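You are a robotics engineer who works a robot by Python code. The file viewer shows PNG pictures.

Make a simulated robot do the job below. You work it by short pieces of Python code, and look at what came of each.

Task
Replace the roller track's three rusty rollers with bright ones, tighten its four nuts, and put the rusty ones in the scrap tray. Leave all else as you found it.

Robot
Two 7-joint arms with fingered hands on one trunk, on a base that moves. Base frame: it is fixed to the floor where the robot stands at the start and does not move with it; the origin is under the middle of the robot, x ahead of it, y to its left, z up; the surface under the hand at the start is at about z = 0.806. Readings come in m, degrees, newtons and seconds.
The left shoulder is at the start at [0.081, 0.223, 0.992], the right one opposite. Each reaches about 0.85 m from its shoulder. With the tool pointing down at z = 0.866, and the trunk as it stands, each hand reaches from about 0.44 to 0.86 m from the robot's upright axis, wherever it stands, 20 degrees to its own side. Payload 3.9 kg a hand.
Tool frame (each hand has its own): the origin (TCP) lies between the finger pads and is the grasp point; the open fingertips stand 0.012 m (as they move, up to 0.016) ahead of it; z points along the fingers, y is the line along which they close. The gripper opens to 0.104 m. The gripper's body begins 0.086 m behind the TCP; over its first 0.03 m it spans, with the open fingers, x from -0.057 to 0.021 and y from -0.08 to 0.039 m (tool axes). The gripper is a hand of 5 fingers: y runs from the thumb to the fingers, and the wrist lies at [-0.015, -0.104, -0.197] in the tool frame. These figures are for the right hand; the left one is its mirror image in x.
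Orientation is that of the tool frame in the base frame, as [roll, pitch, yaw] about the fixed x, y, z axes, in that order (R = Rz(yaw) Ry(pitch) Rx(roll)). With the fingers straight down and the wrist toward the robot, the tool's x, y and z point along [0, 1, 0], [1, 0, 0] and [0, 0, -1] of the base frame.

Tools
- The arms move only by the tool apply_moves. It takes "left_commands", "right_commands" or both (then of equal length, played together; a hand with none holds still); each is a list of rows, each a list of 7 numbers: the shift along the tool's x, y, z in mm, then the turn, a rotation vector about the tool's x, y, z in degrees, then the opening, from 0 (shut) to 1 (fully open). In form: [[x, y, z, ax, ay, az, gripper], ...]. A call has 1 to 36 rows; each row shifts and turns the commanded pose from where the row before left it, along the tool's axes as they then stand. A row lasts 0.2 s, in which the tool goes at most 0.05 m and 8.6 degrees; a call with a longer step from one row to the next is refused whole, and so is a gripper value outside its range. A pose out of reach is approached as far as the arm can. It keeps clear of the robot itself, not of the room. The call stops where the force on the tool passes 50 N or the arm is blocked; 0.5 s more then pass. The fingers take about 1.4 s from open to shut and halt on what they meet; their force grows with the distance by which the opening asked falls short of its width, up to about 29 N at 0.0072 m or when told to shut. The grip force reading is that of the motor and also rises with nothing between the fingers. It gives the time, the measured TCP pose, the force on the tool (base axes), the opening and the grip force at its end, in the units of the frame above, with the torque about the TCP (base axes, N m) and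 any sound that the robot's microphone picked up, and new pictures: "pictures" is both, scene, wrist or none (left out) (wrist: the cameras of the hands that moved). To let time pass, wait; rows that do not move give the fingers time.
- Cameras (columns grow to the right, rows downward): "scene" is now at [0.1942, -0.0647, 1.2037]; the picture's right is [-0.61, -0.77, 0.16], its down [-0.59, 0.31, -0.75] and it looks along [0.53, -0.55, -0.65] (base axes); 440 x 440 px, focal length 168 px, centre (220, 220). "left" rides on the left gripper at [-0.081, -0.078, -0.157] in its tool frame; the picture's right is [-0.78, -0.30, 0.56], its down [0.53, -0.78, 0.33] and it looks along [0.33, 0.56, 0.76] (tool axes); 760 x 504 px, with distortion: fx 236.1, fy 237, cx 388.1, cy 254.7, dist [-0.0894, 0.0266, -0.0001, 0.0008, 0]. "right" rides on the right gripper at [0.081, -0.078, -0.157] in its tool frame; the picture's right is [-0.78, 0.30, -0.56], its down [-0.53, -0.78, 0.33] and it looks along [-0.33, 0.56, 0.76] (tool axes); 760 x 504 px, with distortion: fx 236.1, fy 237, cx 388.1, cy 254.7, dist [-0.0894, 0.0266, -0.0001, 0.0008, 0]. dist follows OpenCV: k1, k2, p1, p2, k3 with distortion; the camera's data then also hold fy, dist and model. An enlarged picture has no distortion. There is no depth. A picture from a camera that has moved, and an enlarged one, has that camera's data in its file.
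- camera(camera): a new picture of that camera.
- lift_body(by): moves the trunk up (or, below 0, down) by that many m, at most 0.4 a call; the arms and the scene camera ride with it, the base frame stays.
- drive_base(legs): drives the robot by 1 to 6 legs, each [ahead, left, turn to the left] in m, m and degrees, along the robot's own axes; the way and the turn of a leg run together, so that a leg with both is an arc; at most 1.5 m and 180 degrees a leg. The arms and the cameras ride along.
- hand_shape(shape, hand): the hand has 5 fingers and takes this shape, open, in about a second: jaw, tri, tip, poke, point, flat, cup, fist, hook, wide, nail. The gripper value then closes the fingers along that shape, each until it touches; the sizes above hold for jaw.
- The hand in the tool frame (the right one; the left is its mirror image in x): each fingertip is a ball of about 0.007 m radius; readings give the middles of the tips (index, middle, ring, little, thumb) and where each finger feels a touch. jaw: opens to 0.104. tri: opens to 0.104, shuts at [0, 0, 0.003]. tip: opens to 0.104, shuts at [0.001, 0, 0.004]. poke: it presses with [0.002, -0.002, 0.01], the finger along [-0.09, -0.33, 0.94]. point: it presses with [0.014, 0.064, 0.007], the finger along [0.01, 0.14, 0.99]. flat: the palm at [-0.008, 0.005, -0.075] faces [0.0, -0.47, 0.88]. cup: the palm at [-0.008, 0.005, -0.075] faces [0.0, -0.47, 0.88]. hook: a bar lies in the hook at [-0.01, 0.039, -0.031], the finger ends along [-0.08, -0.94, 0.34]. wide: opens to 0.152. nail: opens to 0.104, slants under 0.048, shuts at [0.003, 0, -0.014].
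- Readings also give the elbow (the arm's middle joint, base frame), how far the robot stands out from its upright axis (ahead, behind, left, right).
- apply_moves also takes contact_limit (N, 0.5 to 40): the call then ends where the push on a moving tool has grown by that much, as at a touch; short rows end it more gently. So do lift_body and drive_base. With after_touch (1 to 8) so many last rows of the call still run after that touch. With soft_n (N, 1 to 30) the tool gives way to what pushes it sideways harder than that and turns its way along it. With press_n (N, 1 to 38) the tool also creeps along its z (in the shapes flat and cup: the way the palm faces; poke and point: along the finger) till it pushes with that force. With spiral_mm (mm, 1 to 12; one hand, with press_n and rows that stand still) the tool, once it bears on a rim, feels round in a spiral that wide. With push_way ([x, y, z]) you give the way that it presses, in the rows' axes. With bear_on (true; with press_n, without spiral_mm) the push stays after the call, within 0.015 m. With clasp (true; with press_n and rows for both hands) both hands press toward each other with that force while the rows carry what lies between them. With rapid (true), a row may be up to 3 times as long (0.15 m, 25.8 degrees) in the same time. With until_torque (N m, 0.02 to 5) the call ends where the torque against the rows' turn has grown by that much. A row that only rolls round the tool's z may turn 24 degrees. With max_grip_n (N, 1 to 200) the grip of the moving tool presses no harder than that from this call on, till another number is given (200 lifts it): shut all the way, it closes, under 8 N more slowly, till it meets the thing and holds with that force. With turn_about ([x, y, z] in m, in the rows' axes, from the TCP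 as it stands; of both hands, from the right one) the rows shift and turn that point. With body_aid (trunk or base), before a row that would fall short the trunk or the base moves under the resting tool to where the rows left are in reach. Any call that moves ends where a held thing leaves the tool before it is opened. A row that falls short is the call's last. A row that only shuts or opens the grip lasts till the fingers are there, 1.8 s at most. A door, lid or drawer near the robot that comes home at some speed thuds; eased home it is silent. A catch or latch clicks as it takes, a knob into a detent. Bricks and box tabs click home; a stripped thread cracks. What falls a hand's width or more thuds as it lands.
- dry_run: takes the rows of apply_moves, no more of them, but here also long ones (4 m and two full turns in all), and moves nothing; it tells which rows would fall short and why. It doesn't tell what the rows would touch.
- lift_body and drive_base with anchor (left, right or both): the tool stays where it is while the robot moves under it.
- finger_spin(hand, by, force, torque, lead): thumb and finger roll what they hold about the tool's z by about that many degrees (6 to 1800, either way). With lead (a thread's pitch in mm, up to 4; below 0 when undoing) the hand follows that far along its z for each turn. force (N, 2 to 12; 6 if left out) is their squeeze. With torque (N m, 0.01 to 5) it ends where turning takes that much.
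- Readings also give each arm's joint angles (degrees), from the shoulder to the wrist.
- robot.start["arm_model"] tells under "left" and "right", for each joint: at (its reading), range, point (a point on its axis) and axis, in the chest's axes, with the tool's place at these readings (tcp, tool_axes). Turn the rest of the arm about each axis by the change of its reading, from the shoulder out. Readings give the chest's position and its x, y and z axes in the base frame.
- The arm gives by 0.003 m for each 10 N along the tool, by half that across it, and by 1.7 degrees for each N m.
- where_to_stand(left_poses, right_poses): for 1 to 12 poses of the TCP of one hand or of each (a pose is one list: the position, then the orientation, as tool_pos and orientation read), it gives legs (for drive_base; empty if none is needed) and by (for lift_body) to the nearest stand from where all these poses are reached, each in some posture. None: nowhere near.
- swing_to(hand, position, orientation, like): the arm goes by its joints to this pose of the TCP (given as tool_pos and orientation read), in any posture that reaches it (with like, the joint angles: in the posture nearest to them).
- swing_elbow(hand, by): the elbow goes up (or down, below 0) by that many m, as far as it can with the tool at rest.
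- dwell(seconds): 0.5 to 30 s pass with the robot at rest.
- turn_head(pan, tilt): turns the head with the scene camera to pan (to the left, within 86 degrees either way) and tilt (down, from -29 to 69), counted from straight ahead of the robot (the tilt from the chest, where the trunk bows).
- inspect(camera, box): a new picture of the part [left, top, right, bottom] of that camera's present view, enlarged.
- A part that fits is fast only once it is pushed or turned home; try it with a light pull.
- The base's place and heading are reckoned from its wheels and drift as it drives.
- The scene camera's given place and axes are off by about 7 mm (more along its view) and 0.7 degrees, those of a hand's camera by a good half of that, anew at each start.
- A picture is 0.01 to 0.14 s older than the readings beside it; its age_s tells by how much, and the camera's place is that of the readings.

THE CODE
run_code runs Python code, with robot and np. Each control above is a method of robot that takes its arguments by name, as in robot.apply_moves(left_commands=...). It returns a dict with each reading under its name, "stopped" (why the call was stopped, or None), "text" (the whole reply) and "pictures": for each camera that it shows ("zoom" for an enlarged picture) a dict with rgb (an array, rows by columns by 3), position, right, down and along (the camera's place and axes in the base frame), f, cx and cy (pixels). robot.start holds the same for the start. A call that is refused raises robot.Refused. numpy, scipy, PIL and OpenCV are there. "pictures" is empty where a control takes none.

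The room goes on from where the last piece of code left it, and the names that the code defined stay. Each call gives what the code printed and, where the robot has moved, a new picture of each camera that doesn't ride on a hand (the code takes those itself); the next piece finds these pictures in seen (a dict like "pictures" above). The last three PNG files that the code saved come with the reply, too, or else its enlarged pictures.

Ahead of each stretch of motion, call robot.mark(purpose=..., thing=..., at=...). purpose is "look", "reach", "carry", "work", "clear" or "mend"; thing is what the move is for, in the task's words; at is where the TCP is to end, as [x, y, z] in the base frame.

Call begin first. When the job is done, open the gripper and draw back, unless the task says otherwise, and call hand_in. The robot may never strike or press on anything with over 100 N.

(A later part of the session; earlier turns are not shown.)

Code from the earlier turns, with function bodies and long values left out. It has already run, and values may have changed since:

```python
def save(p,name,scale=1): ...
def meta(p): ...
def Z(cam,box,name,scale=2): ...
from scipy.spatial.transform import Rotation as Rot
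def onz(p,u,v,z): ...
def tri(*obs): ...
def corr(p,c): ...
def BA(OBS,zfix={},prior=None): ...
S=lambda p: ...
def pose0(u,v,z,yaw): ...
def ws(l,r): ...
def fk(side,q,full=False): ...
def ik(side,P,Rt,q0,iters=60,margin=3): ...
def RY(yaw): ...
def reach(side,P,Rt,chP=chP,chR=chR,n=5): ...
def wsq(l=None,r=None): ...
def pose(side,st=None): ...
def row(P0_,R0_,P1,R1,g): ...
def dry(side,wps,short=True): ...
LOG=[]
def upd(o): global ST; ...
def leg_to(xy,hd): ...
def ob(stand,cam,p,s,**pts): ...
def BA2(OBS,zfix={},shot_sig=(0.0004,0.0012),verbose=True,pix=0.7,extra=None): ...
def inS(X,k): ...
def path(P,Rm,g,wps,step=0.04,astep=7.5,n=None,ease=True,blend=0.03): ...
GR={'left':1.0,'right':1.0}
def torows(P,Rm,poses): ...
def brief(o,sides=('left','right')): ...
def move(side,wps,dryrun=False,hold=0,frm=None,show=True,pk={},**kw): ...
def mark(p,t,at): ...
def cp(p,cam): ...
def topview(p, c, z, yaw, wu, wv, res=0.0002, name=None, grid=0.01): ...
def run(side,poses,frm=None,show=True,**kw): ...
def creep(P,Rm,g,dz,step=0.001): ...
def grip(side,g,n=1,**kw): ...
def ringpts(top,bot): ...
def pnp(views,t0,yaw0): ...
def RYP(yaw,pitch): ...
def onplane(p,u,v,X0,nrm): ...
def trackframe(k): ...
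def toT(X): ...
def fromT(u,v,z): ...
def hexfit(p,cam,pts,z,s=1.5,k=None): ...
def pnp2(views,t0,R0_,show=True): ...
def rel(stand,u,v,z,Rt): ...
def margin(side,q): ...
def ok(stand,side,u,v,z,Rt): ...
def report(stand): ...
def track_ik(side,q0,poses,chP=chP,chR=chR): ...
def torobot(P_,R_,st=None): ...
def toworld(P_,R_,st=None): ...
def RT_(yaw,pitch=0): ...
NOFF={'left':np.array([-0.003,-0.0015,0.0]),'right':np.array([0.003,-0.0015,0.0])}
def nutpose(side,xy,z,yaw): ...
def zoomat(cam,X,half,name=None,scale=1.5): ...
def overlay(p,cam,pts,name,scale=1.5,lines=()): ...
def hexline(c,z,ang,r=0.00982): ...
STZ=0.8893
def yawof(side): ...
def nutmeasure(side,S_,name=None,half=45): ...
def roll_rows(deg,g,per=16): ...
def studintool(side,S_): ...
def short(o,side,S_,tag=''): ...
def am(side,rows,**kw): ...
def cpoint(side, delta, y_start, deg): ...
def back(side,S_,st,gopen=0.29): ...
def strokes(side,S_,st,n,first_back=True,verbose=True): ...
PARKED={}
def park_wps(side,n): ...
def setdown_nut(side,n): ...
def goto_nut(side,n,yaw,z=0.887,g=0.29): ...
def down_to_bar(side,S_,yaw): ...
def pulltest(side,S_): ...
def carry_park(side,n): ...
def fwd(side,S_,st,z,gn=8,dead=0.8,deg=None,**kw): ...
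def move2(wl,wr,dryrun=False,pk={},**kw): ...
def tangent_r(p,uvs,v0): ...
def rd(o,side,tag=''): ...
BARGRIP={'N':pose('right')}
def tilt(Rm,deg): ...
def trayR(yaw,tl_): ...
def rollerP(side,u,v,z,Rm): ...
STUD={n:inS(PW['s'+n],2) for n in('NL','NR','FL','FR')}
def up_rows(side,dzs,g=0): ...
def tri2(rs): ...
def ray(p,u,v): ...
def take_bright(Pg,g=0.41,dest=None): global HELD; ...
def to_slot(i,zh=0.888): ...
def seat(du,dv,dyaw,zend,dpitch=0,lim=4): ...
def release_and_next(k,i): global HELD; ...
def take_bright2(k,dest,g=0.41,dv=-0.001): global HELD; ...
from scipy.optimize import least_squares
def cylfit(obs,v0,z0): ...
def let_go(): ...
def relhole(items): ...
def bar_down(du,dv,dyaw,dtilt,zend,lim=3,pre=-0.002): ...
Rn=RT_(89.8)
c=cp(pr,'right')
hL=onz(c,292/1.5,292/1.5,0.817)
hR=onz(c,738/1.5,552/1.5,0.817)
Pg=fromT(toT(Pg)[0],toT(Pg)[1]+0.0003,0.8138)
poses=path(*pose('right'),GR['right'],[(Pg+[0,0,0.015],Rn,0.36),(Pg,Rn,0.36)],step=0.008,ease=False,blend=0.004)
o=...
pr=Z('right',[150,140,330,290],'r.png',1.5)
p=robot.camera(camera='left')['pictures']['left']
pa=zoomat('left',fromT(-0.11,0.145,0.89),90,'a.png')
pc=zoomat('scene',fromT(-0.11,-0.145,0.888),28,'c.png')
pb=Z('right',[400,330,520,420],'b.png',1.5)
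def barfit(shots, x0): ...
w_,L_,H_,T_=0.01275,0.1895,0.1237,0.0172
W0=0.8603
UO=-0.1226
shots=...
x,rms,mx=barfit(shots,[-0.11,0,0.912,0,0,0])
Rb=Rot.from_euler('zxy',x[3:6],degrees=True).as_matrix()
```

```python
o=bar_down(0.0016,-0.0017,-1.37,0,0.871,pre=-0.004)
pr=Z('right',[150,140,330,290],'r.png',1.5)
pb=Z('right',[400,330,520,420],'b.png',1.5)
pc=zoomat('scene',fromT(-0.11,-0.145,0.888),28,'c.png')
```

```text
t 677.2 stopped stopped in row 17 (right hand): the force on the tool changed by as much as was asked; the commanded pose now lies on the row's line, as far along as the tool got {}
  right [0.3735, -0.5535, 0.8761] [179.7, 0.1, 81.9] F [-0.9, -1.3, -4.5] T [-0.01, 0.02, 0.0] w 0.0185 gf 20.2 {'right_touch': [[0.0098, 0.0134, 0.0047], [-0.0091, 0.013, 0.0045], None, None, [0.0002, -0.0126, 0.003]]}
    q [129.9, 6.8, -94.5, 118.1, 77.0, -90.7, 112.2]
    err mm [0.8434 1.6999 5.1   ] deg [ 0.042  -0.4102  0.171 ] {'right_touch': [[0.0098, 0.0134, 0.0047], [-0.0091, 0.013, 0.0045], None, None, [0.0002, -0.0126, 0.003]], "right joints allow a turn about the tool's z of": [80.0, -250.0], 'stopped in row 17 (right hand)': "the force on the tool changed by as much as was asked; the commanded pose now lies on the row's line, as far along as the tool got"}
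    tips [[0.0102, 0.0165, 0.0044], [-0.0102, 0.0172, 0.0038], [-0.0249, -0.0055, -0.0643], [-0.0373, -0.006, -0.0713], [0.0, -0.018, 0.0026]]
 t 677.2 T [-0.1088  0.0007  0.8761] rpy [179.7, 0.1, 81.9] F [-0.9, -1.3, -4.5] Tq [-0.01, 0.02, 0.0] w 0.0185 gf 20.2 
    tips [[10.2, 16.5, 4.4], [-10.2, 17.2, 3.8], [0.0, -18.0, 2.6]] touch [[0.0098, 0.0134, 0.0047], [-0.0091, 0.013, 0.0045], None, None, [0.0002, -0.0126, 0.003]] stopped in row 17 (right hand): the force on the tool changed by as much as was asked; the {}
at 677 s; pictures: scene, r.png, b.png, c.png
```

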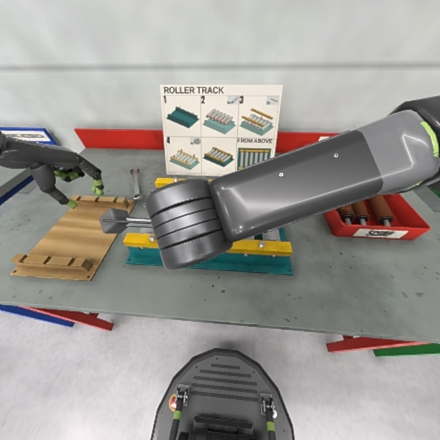

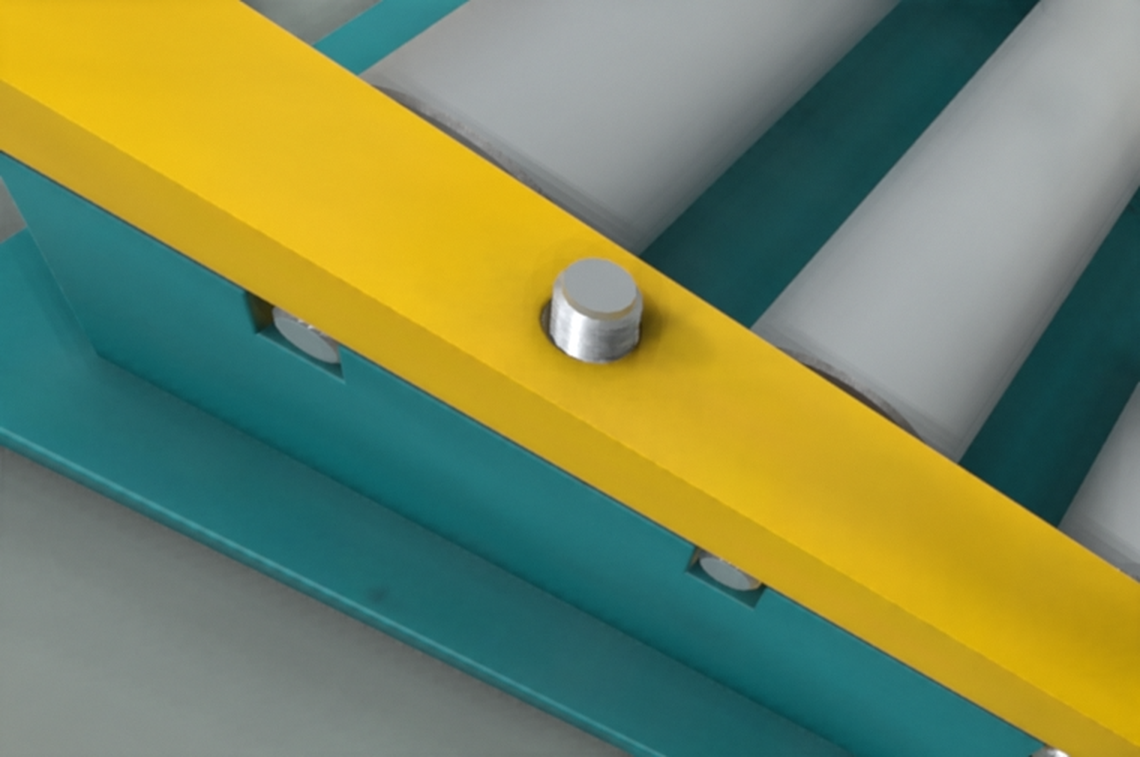

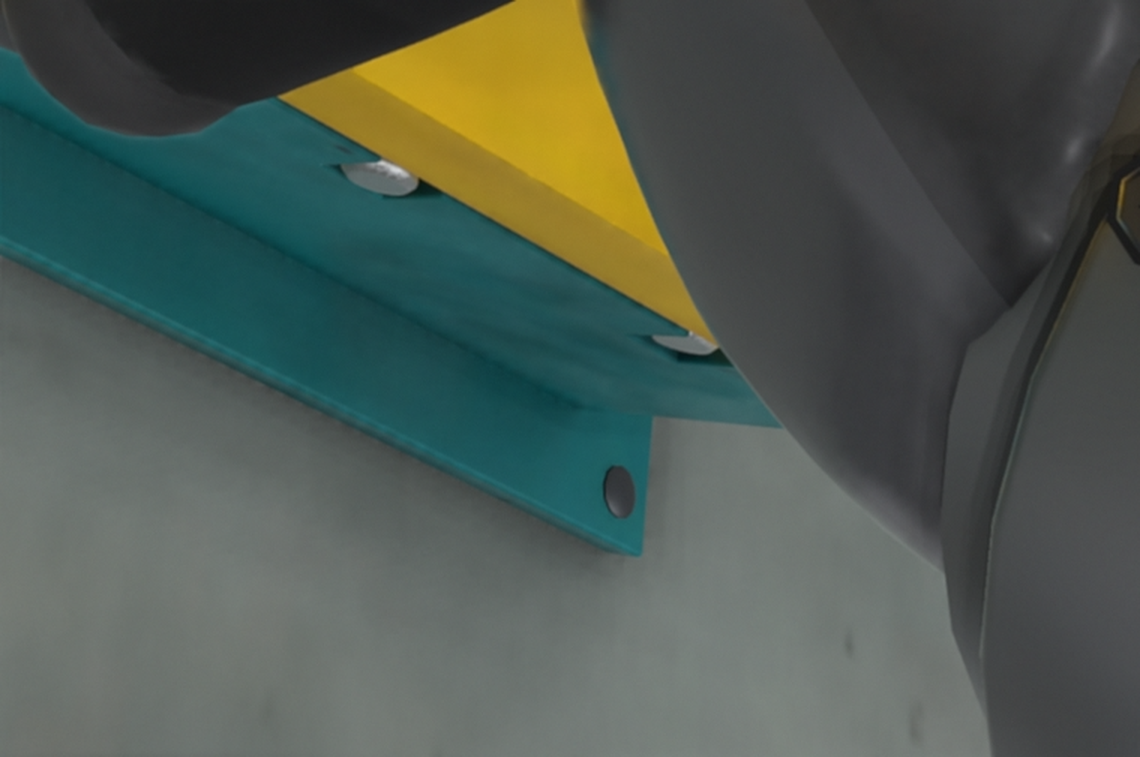

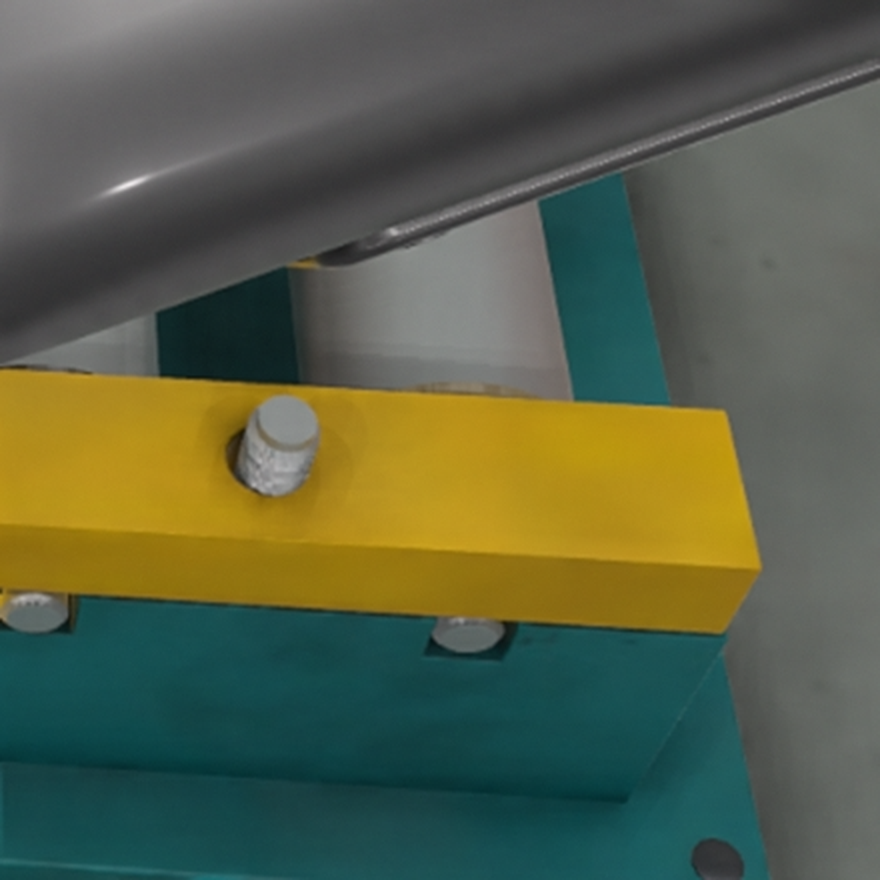

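```python
P,Rm=pose('right')
Pw=fromT(-0.03,-0.36,0.96)
mark('clear','near clamp bar',Pw)
o=am('right',[[0,0,0,0,0,0,0.28]]); rd(o,'right','open')
wps=[(P+[0,0,0.05],Rm,0.30),(fromT(-0.07,-0.18,0.955),RT_(120),0.30),(Pw,RT_(155),0.30)]
move('right',wps,dryrun=True,pk=dict(blend=0.02))
o=move('right',wps,pk=dict(blend=0.02),hold=1)
p=robot.camera(camera='right')['pictures']['right']; save(p,'r.png',1.5)
ps=Z('scene',[120,150,300,290],'c.png',2)
print(NOFF)
```

```text
open t 678.4 T [-0.1087  0.0006  0.8762] rpy [179.7, 0.1, 81.8] F [-0.2, 0.22, -1.15] Tq [-0.02, 0.04, -0.01] w 0.0304 gf 0.1 
    tips [[10.4, 21.9, 4.0], [-9.5, 24.0, 4.0], [0.0, -23.3, 3.6]] touch [None, [-0.0144, 0.0224, 0.0116], None, None, None]  {}
13 rows: every row is in reach
right fingertips at the last pose, as now bent (base frame): [[0.405, -0.899, 0.955], [0.423, -0.908, 0.955], [0.42, -0.94, 1.024], [0.429, -0.948, 1.03], [0.389, -0.942, 0.956]]
t 682.3 stopped None {}
  right [0.3993, -0.9232, 0.9592] [180.0, -0.3, 147.2] F [0.2, -0.6, -0.1] T [-0.01, 0.05, 0.04] w 0.0309 gf 0.0 {}
    q [117.7, 69.5, -76.6, 97.5, 118.9, -83.3, -30.8]
    err mm [-3.7115 -1.6475 -0.8   ] deg [ 0.1624  0.2523 -0.0631] new keys {"right joints allow a turn about the tool's z of": [210.0, -100.0]}
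{'left': array([-0.003 , -0.0005,  0.    ]), 'right': array([ 0.003 , -0.0005,  0.    ])}
at 682 s; pictures: scene, r.png, c.png
```

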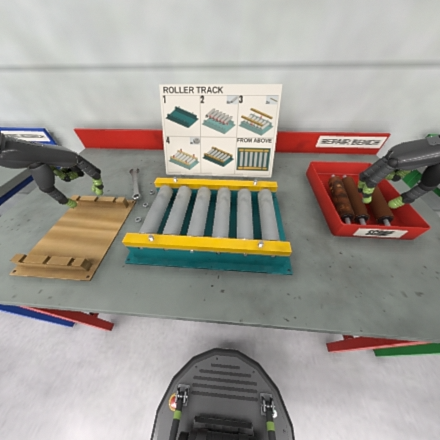

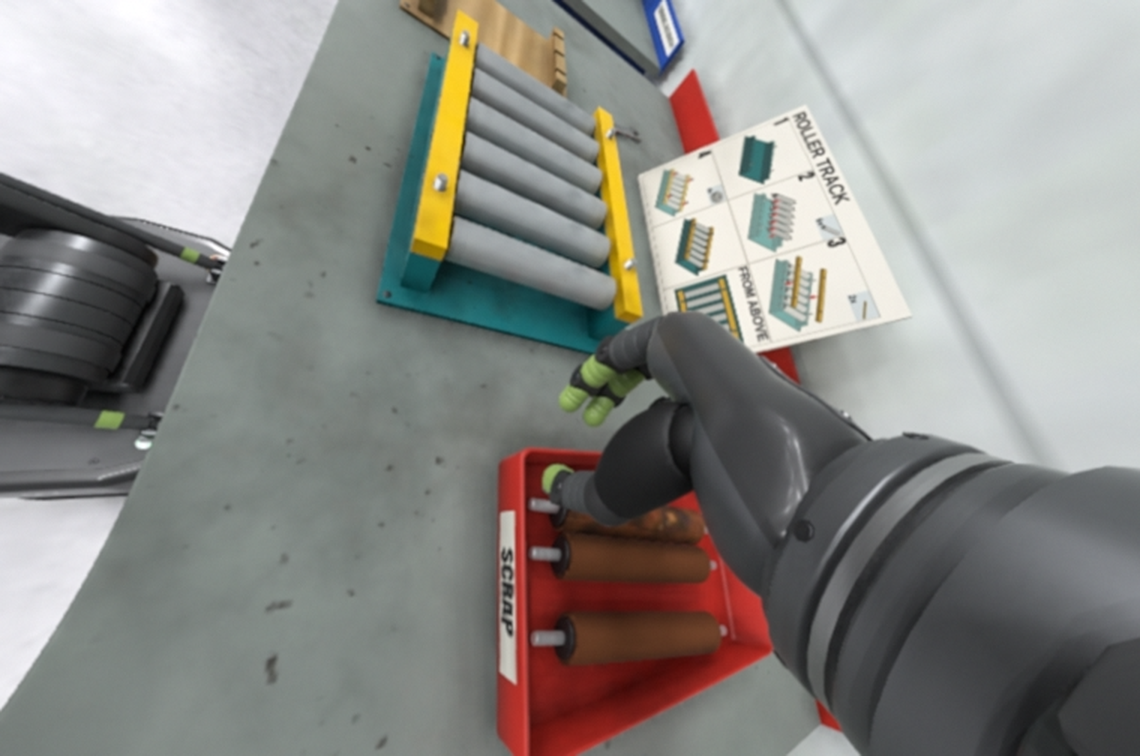

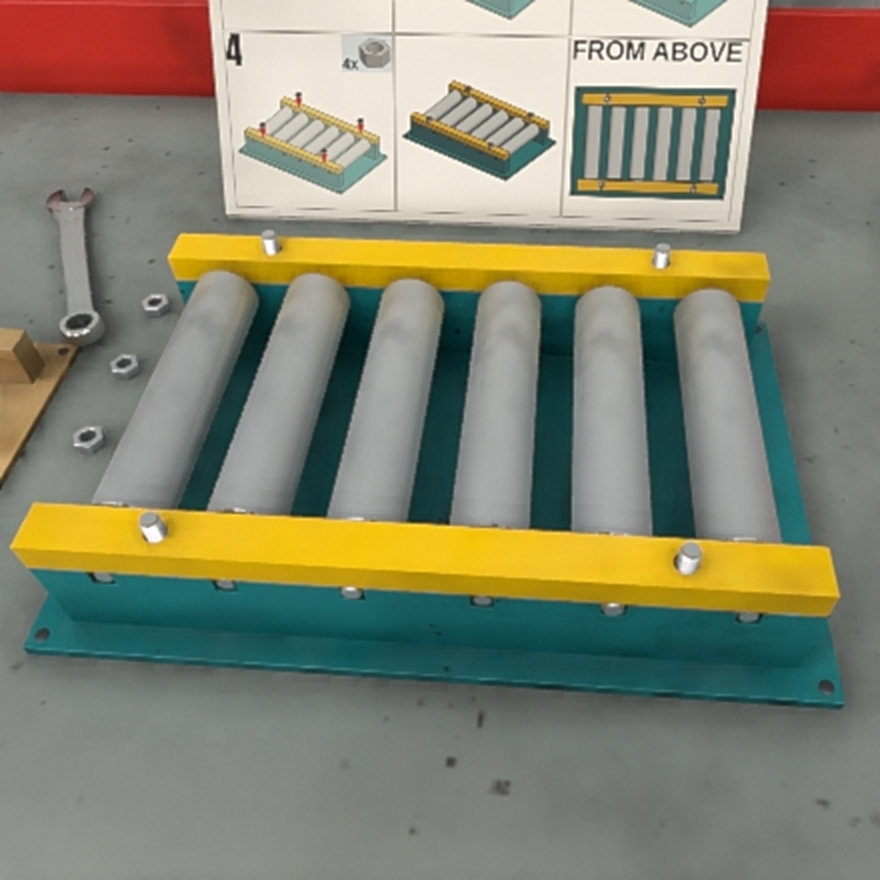

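```python
for n in PARKED: print(n,toT(PARKED[n]['P']))
pa=Z('left',[370,220,500,320],'a.png',1.5)
ps=Z('scene',[115,175,175,250],'c.png',2)
```

```text
NL [-0.0579  0.237   0.7947]
NR [0.006  0.2368 0.7935]
FR [0.0712 0.2371 0.7926]
FL [0.137  0.2367 0.7929]
at 682 s; pictures: a.png, c.png
```

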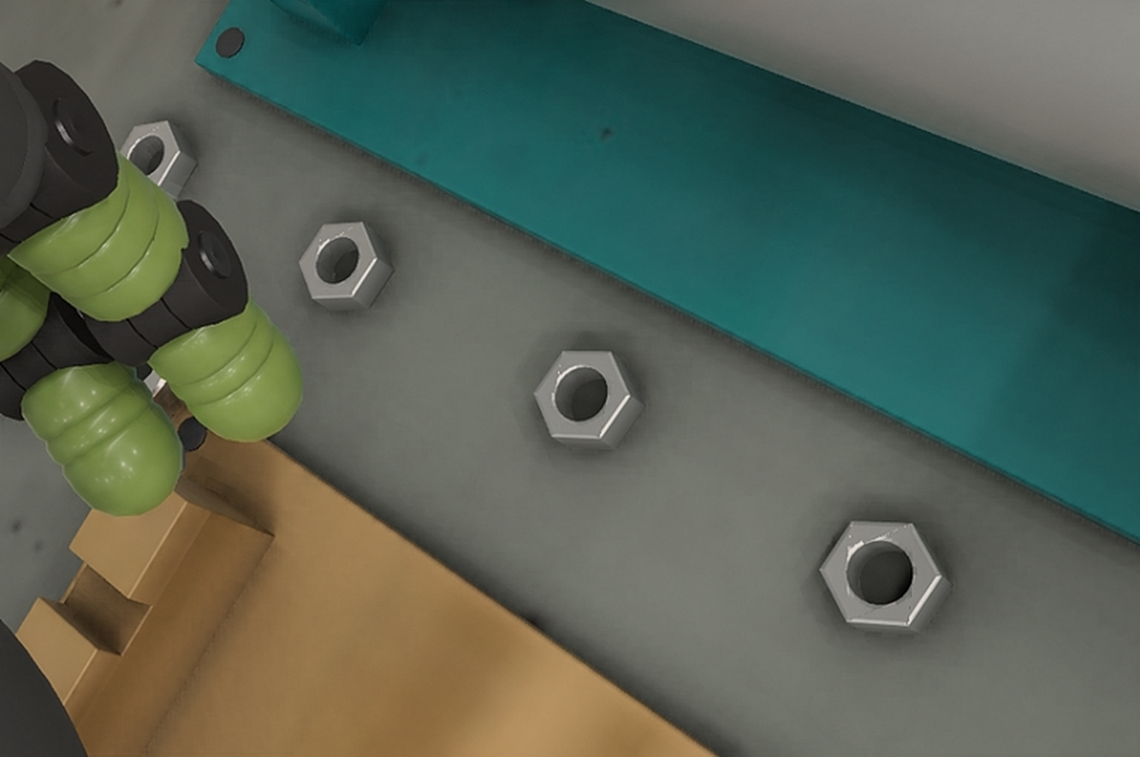

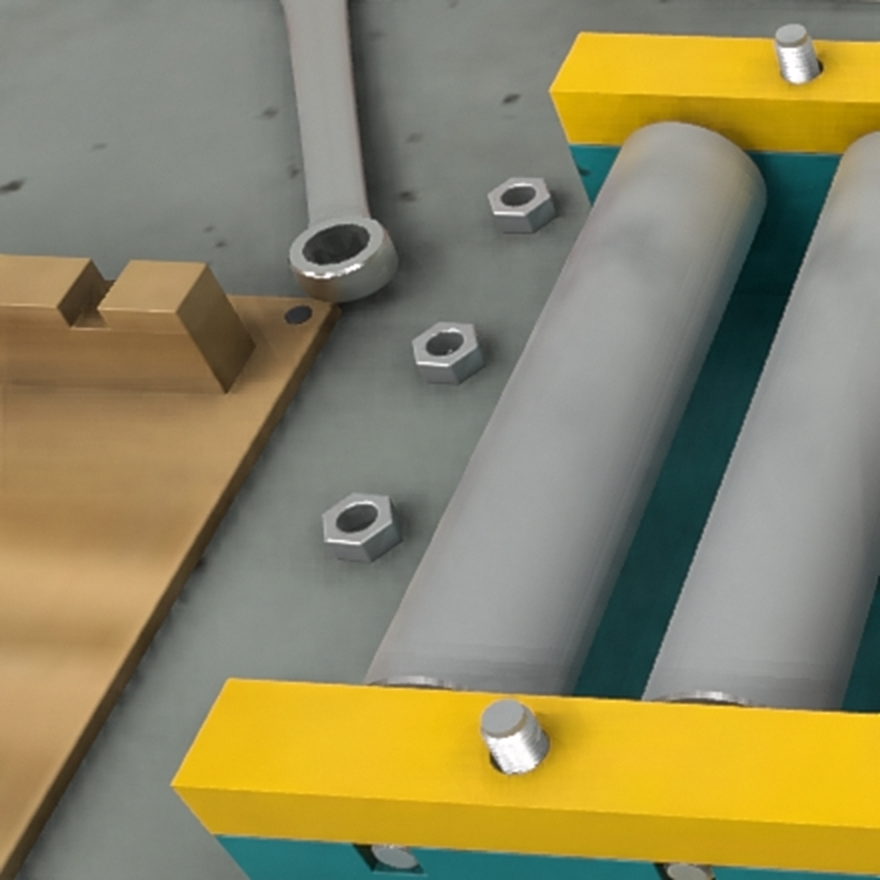

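```python
NUTP={}
for n,pts in dict(NL=[(850,521),(912,523),(942,573),(908,625),(846,622),(820,570)],NR=[(562,351),(611,351),(629,394),(598,439),(552,436),(534,394)],FR=[(322,224),(362,222),(377,258),(352,297),(314,299),(299,263)]).items():
    c_,r_,a_=hexfit(pa,'left',pts,0.808); NUTP[n]=(c_,a_); print(n,toT(c_),r_.round(1),round(a_,1))
cs=cp(ps,'scene'); print([toT(onz(cs,u/2,v/2,0.808)) for u,v in[(357,517),(445,344),(519,196)]], toT(onz(cp(pa,'left'),146/1.5,156/1.5,0.808)))
c_,a_=NUTP['NL']; yw=90+((a_-30+30)%60-30)
Pn,Rn=nutpose('left',c_,0.815,yw); print(yw)
mark('reach','nut',np.r_[Pn[:2],0.794])
o=upd(robot.hand_shape(shape='nail',hand='left')); GR['left']=1.0
wps=[(np.r_[Pn[:2],0.905],Rn,0.32),(Pn,Rn,0.28)]
o=move('left',wps,pk=dict(blend=0.03),hold=1,show=False); short(o,'left',c_,'over')
p=zoomat('left',np.r_[c_[:2],0.808],55); overlay(p,'left',[np.r_[c_[:2],0.808]],'a.png',lines=[hexline(c_,0.808,a_)])
```

```text
NL [-0.0603  0.2336  0.808 ] [9.8 9.7 9.8 9.7 9.9 9.6] 28.6
NR [0.0032 0.2325 0.808 ] [9.7 9.9 9.6 9.7 9.6 9.6] 26.4
FR [0.0687 0.2334 0.808 ] [10.1  9.7  9.7  9.8  9.6  9.7] 28.7
[array([0.005 , 0.2317, 0.808 ]), array([0.0704, 0.2322, 0.808 ]), array([0.1353, 0.2332, 0.808 ])] [0.1334 0.2345 0.808 ]
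88.63551079750825
over t 686.6 z 0.8127 yaw 89 stud [-5.3 -2.7] F [0.7, 0.4, 0.3] T [0.01, -0.01, 0.0] w 0.0292 gf 0.0 tips [[-1.9, 21.7, -13.8], [-1.8, -22.1, -15.4]]  {}
at 687 s; pictures: scene, a.png
```

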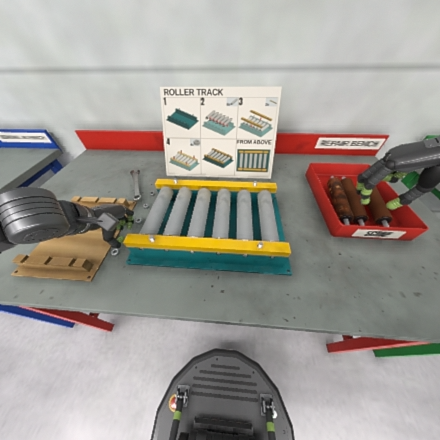

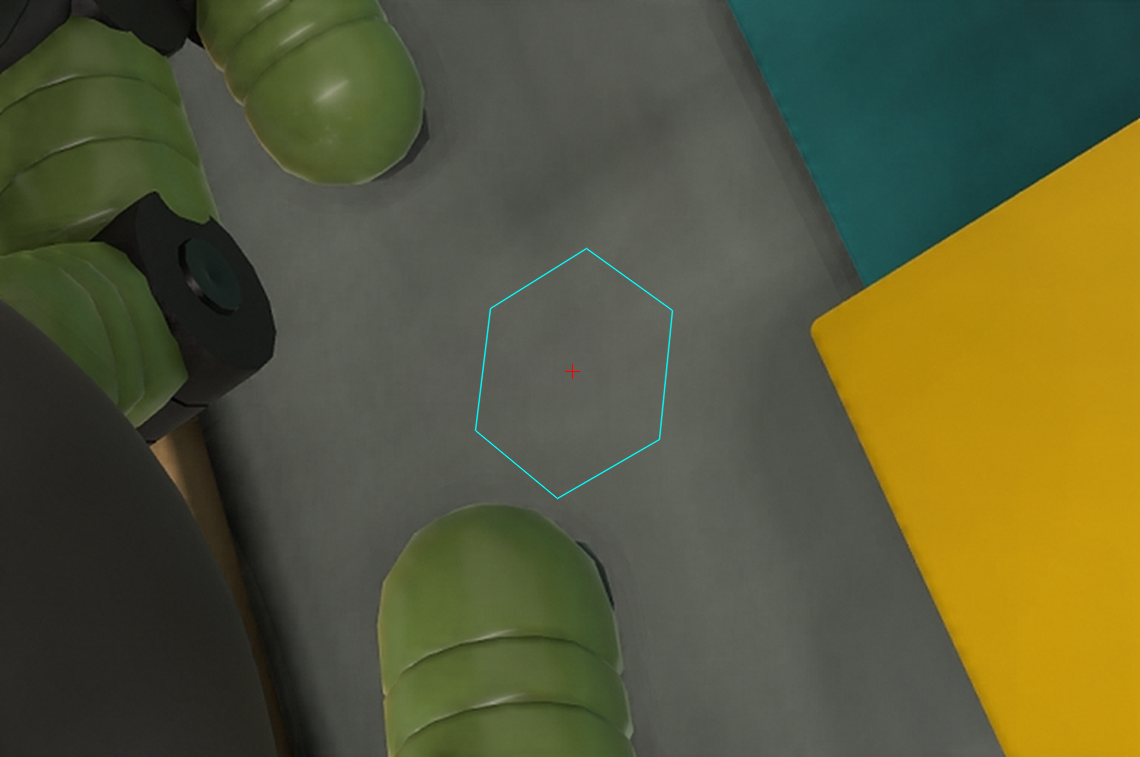

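```python
p=robot.camera(camera='left')['pictures']['left']; overlay(p,'left',[np.r_[c_[:2],0.808]],'l.png')
ps=Z('scene',[85,200,165,280],'c.png',2)
print(toT(c_),toT(pose('left')[0]),o['text'])
```

```text
[-0.0603  0.2336  0.808 ] [-0.0575  0.2388  0.8127] clock: 686.6
left_tool_pos: [0.4564, -0.3245, 0.8127]
left_orientation: [-180.0, -0.1, 80.8]
left_contact_force: [0.7, 0.4, 0.3]
left_torque: [0.01, -0.01, 0.0]
left_grip_width: 0.0292
left_grip_force: 0.0
left_shape: nail
left_fingertips: [[-0.0019, 0.0217, -0.0138], [0.009, -0.0041, -0.0469], [0.0245, -0.0068, -0.0554], [0.0363, -0.0079, -0.0621], [-0.0018, -0.0221, -0.0154]]
left_joint angles: [118.5, 80.2, -102.0, 131.9, 63.3, -67.1, 55.9]
left_elbow: [0.1792, -0.0426, 1.0084]
right_tool_pos: [0.3995, -0.9237, 0.9588]
right_orientation: [179.9, -0.3, 147.2]
right_contact_force: [0.0, -0.3, 0.0]
right_torque: [-0.02, -0.02, -0.03]
right_grip_width: 0.0309
right_grip_force: 0.0
right_shape: tri
right_fingertips: [[0.0093, 0.0231, 0.0046], [-0.0093, 0.0225, 0.0039], [-0.0244, -0.0073, -0.0561], [-0.0363, -0.0085, -0.0623], [0.0003, -0.0243, 0.0034]]
right_joint angles: [117.1, 69.5, -76.9, 97.4, 118.8, -82.9, -31.2]
right_elbow: [0.0962, -1.1103, 1.0316]
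left joints allow a turn about the tool's z of: [220.0, -130.0]
trunk travel left (down, up): [-0.126, 0.266]
robot x, y, heading: [-0.0406, -0.5641, -7.4]
stands out: [0.554, 0.439, 0.611, 0.591]
chest position: [-0.0007, -0.567, 1.0044]
chest axes: [[0.9609, -0.1277, -0.2457], [0.1318, 0.9913, 0.0001], [0.2436, -0.0325, 0.9693]]
head pan, tilt: [5.0, 35.0]
at 687 s; pictures: l.png, c.png
```

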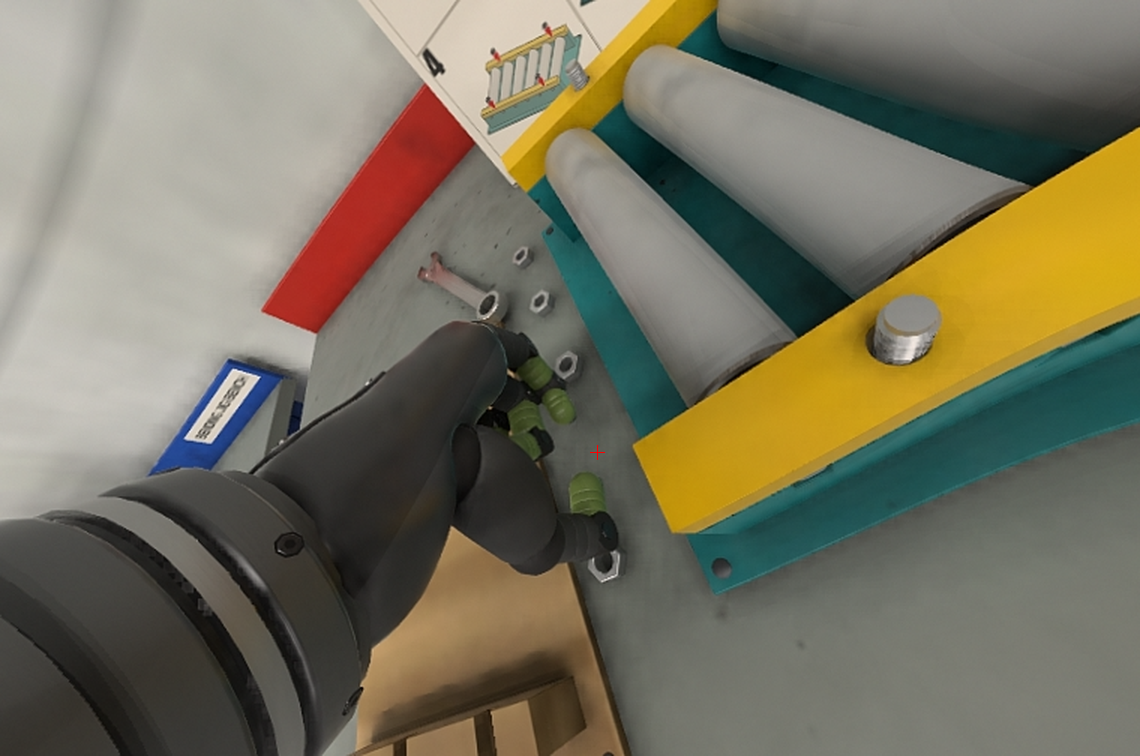

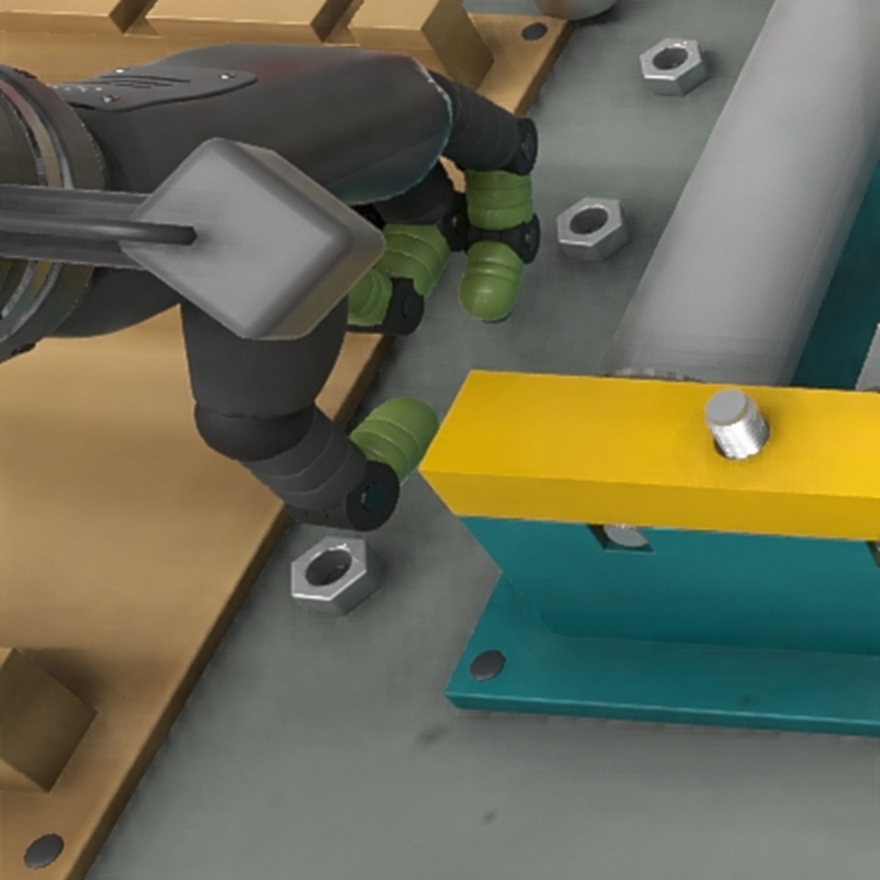

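```python
print(type(LOG),len(LOG)); 
try:
    print([(l['clock'],l['robot x, y, heading']) for l in LOG[-14:]])
except Exception as e: print(e, LOG[-1])
c=cp(p,'left'); cs=cp(ps,'scene')
print('stud NL',toT(onz(c,911/1.5,316/1.5,STZ)),toT(onz(cs,731/2,409/2,STZ)),toT(np.r_[STUD['NL'][:2],0]))
print('nut',toT(onz(cs,329/2,569/2,0.808)),'NR',toT(onz(cs,589/2,219/2,0.808)),'FR',toT(onz(cs,669/2,58/2,0.808)))
pa=Z('left',[365,340,445,400],'a.png',1.5)
pb=Z('left',[325,155,415,265],'b.png',1.5)
```

```text
<class 'list'> 216
[(654.0, [-0.0406, -0.5641, -7.4]), (656.3, [-0.0405, -0.5641, -7.4]), (660.4, [-0.0406, -0.5641, -7.4]), (662.0, [-0.0406, -0.5641, -7.4]), (665.4, [-0.0406, -0.5641, -7.4]), (667.8, [-0.0405, -0.5641, -7.4]), (669.3, [-0.0406, -0.5641, -7.4]), (670.6, [-0.0406, -0.5641, -7.4]), (673.2, [-0.0406, -0.5641, -7.4]), (677.2, [-0.0406, -0.5641, -7.4]), (678.4, [-0.0406, -0.5641, -7.4]), (682.3, [-0.0406, -0.5641, -7.4]), (683.2, [-0.0406, -0.5641, -7.4]), (686.6, [-0.0406, -0.5641, -7.4])]
stud NL [-0.1115  0.1239  0.8893] [-0.1099  0.1221  0.8893] [-0.1098  0.1238  0.    ]
nut [-0.1095  0.2512  0.808 ] NR [0.0051 0.2318 0.808 ] FR [0.0705 0.2328 0.808 ]
at 687 s; pictures: a.png, b.png
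```

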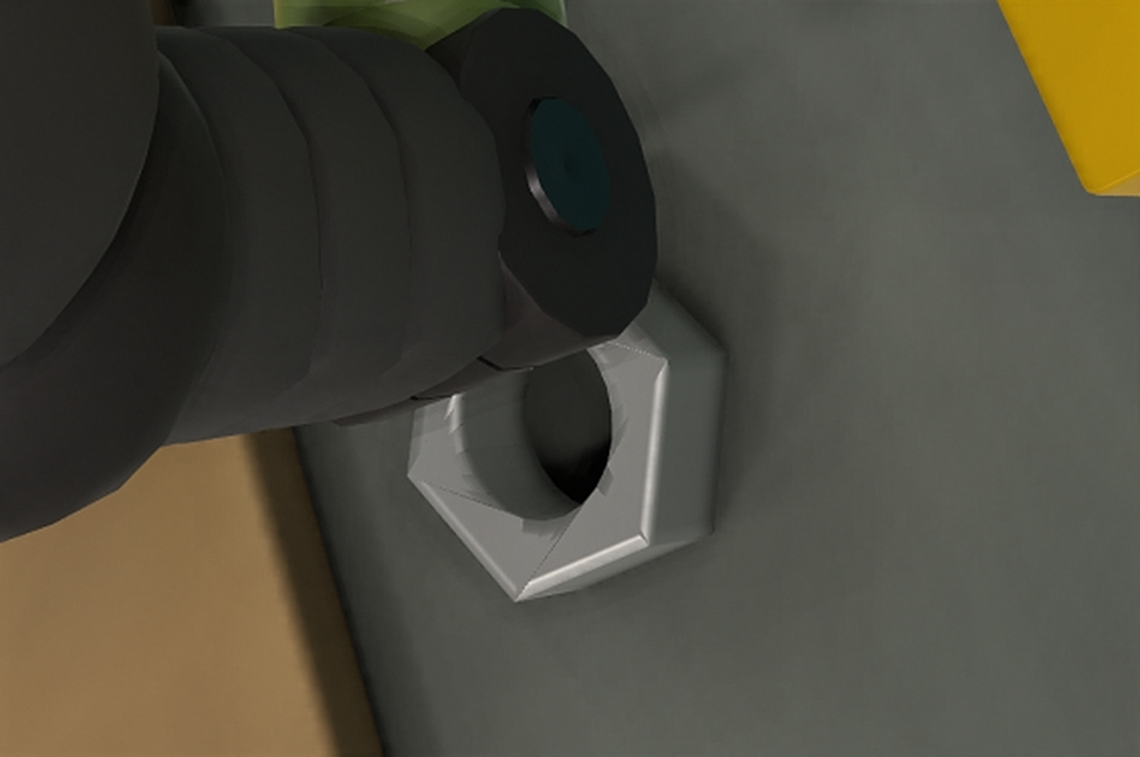

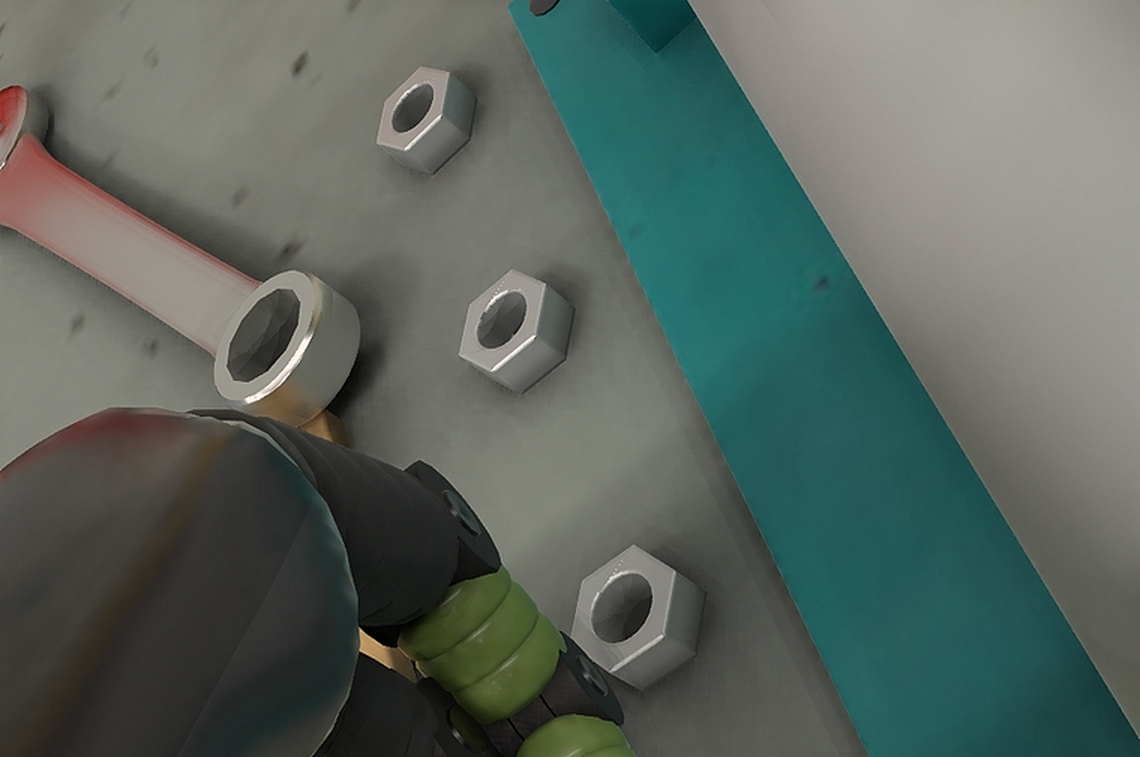

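```python
def hexfit2(p,cam,pts,z,s=1.5):
    cs_=np.array([toT(onz(cp(p,cam),u/s,v/s,z))[:2] for u,v in pts])
    sg=np.sign(np.cross(np.r_[cs_[1]-cs_[0],0],np.r_[cs_[2]-cs_[1],0])[2])
    zc=cs_[:,0]+1j*cs_[:,1]; A=np.stack([np.ones(len(zc)),np.exp(1j*sg*np.radians(60)*np.arange(len(zc)))],1)
    (c0,r0),*_=np.linalg.lstsq(A,zc,rcond=None)
    return fromT(c0.real,c0.imag,z),abs(r0)*1000,np.degrees(np.angle(r0))%60
for n,(pp_,pts) in dict(NL=(pa,[(668,360),(645,540),(518,600),(408,475)]),NR=(pb,[(634,545),(675,571),(664,636),(612,674),(572,642),(583,579)]),FR=(pb,[(513,270),(545,283),(536,336),(491,375),(459,356),(470,306)]),FL=(pb,[(421,68),(448,72),(441,117),(404,157),(376,147),(385,105)])).items():
    c_,r_,a_=hexfit2(pp_,'left',pts,0.808); print(n,toT(c_),round(r_,2),round(a_,1)); NUTP[n]=(c_,a_)
```

```text
NL [-0.1104  0.2518  0.808 ] 9.61 28.0
NR [0.0025 0.2319 0.808 ] 9.66 26.4
FR [0.0679 0.233  0.808 ] 9.74 28.1
FL [0.1319 0.2344 0.808 ] 9.85 32.3
at 687 s; pictures: none, as the robot has not moved
```

```python
c_,a_=NUTP['NL']; yw=90+(a_-30)
Pn,Rn=nutpose('left',c_,0.813,yw)
mark('mend','nut',np.r_[Pn[:2],0.794])
P,Rm=pose('left')
wps=[((P+Pn)/2+[0,0,0.012],Rn,0.28),(Pn,Rn,0.28)]
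o=move('left',wps,pk=dict(step=0.012,blend=0.03),hold=1,show=False); short(o,'left',c_,'over')
p=zoomat('left',np.r_[c_[:2],0.808],55); overlay(p,'left',[np.r_[c_[:2],0.808]],'a.png',lines=[hexline(c_,0.808,a_)])
```

```text
over t 688.3 z 0.8145 yaw 88 stud [-2.7  0.5] F [0.0, 0.8, -0.5] T [0.01, -0.02, 0.03] w 0.0292 gf 0.0 tips [[-1.9, 21.7, -13.8], [-1.8, -22.1, -15.4]]  {}
at 688 s; pictures: scene, a.png
```

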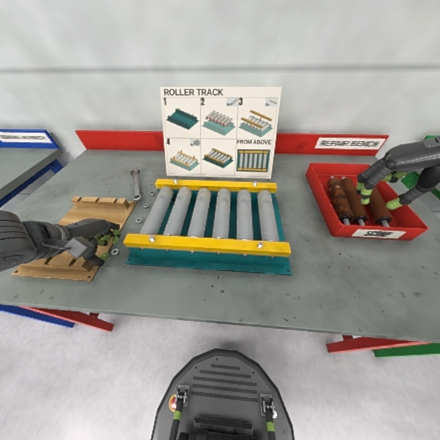

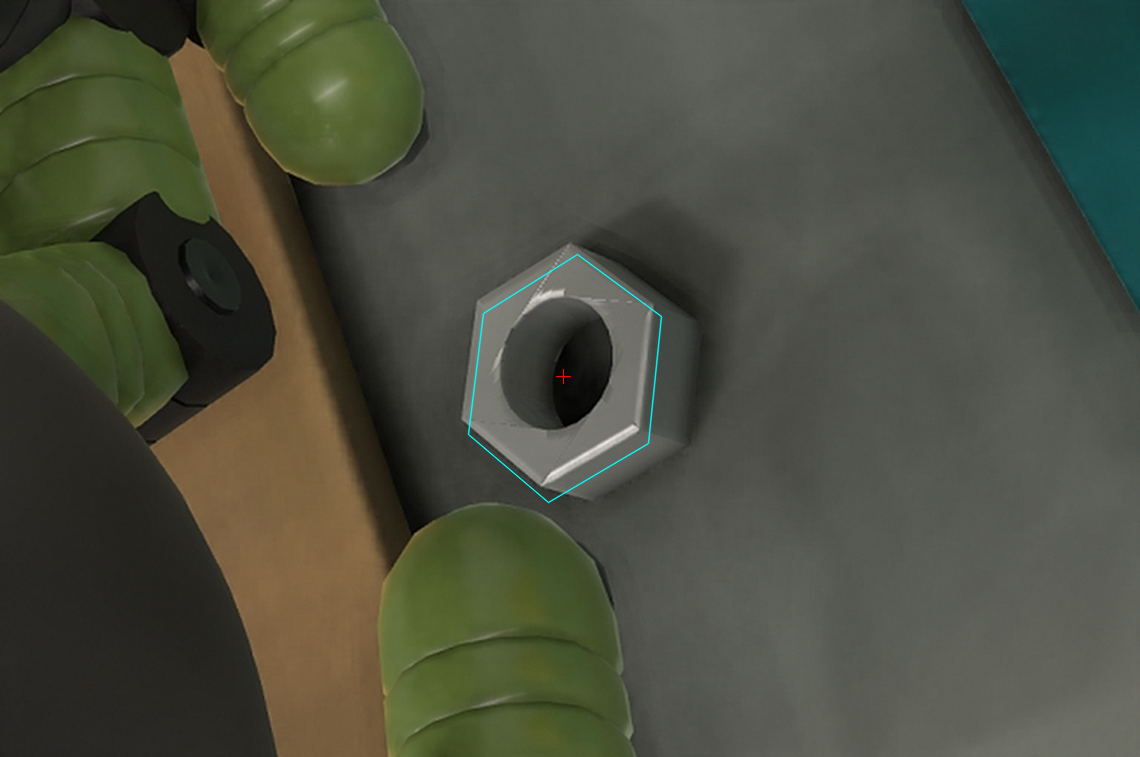

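```python
ps=Z('scene',[85,185,170,270],'c.png',2)
pp_=robot.camera(camera='left')['pictures']['left']; save(pp_,'l.png',1.5)
print(toT(onz(cp(p,'left'),556/1.5,363/1.5,0.808)))
```

```text
[-0.1091  0.252   0.808 ]
at 688 s; pictures: c.png, l.png
```

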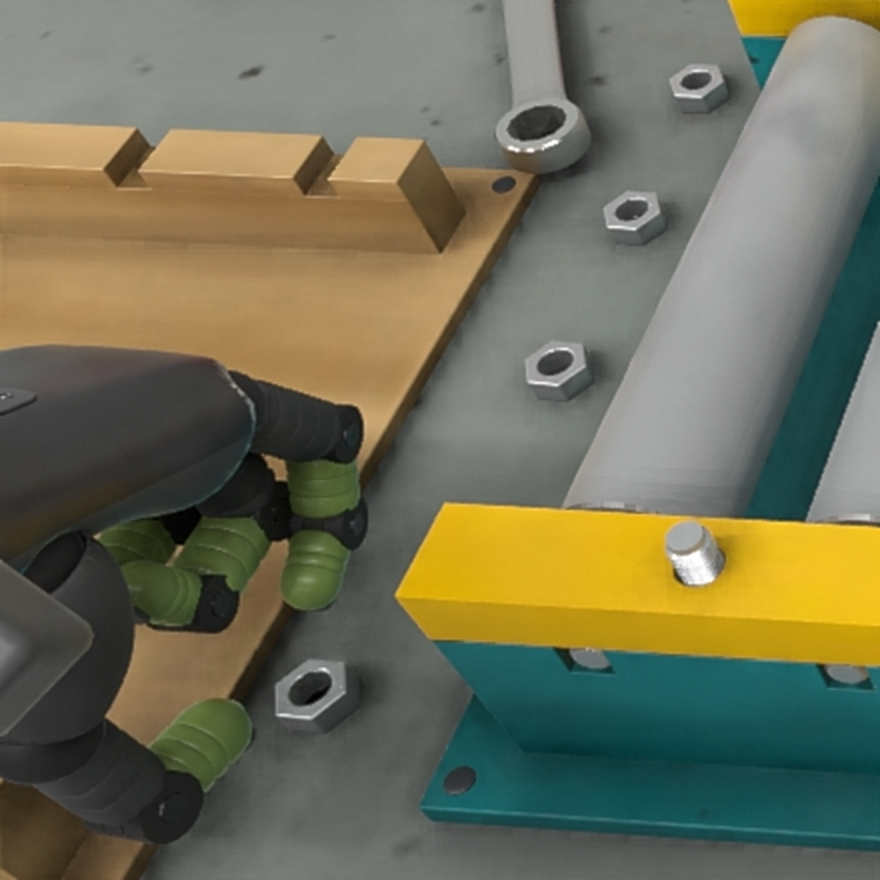

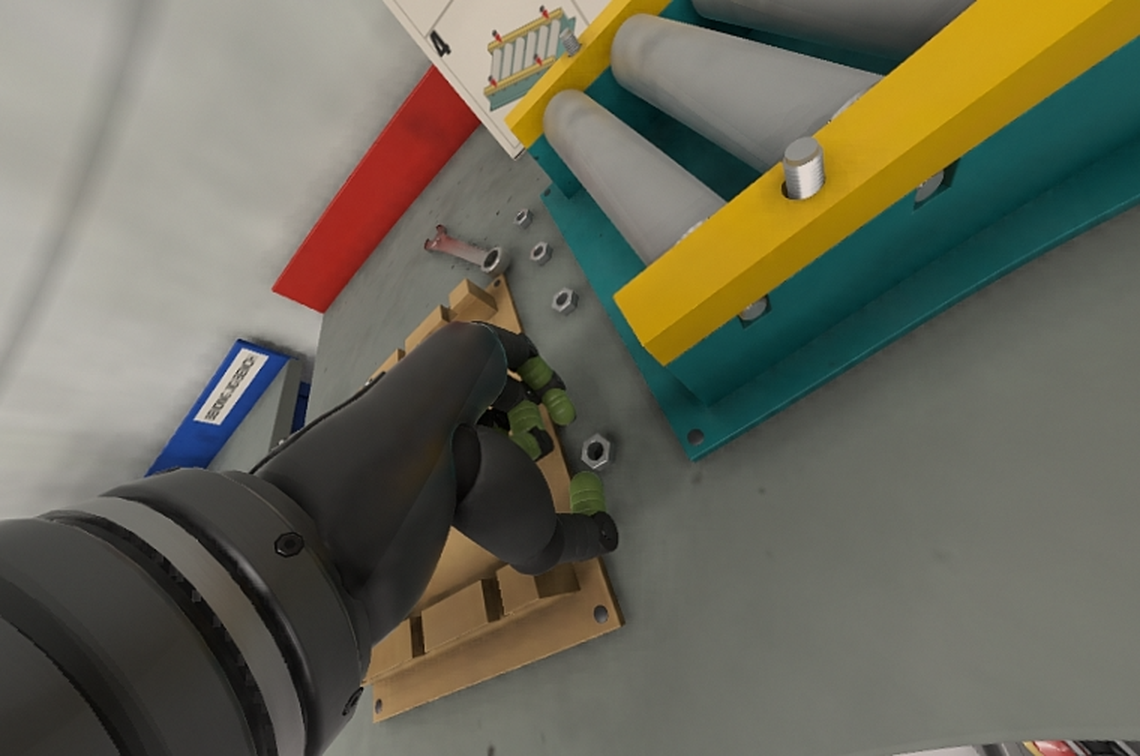

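```python
def pick_nut(c_,yw,dest):
    Pn,Rn=nutpose('left',c_,0.799,yw)
    poses=path(*pose('left'),GR['left'],[(Pn,Rn,0.27)],step=0.005,ease=False)+creep(Pn,Rn,0.27,-0.010,0.00125)
    o=run('left',poses,contact_limit=2,show=False); short(o,'left',c_,'touch')
    if not o['stopped'] or pose('left')[0][2]>0.797: print('odd touch'); return False
    o=am('left',[[0,0,0,0,0,0,0.0]],max_grip_n=7,press_n=2.5); short(o,'left',c_,'shut')
    mark('carry','nut',dest)
    o=am('left',up_rows('left',[4,8,8],g=0)); short(o,'left',c_,'up')
    return 0.012<o['left_grip_width']<0.021
c_=fromT(-0.1091,0.252,0.808)
print(pick_nut(c_,88,np.r_[STUD['NL'][:2],0.876]))
P,Rm=pose('left'); p=zoomat('left',P+Rm@[-0.003,0,-0.013],45,'a.png')
ps=zoomat('scene',P+Rm@[-0.003,0,-0.013],15,'c.png')
```

```text
touch t 691.1 z 0.7937 yaw 88 stud [-3.1 -0.3] F [-0.2, -0.2, 0.2] T [0.01, -0.04, -0.03] w 0.0289 gf 0.0 tips [[-1.8, 21.4, -14.4], [-1.8, -22.1, -15.4]] stopped in row 11 (left hand): the force on the tool changed by as much as was asked; the commanded pose now lies on the row's line, as far along as the tool got {}
shut t 693.0 z 0.7934 yaw 88 stud [-3.1 -0.4] F [-0.9, 0.4, 4.1] T [-0.03, -0.07, 0.03] w 0.0129 gf 6.6 tips [[-2.7, 12.9, -14.2], [-2.1, -14.4, -14.8]]  {}
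up t 694.0 z 0.8114 yaw 88 stud [-1.5 -0.5] F [-0.2, 0.5, -0.7] T [-0.01, -0.01, 0.01] w 0.0123 gf 6.6 tips [[-2.7, 12.9, -14.2], [-2.1, -14.4, -14.8]]  {}
True
at 694 s; pictures: scene, a.png, c.png
```

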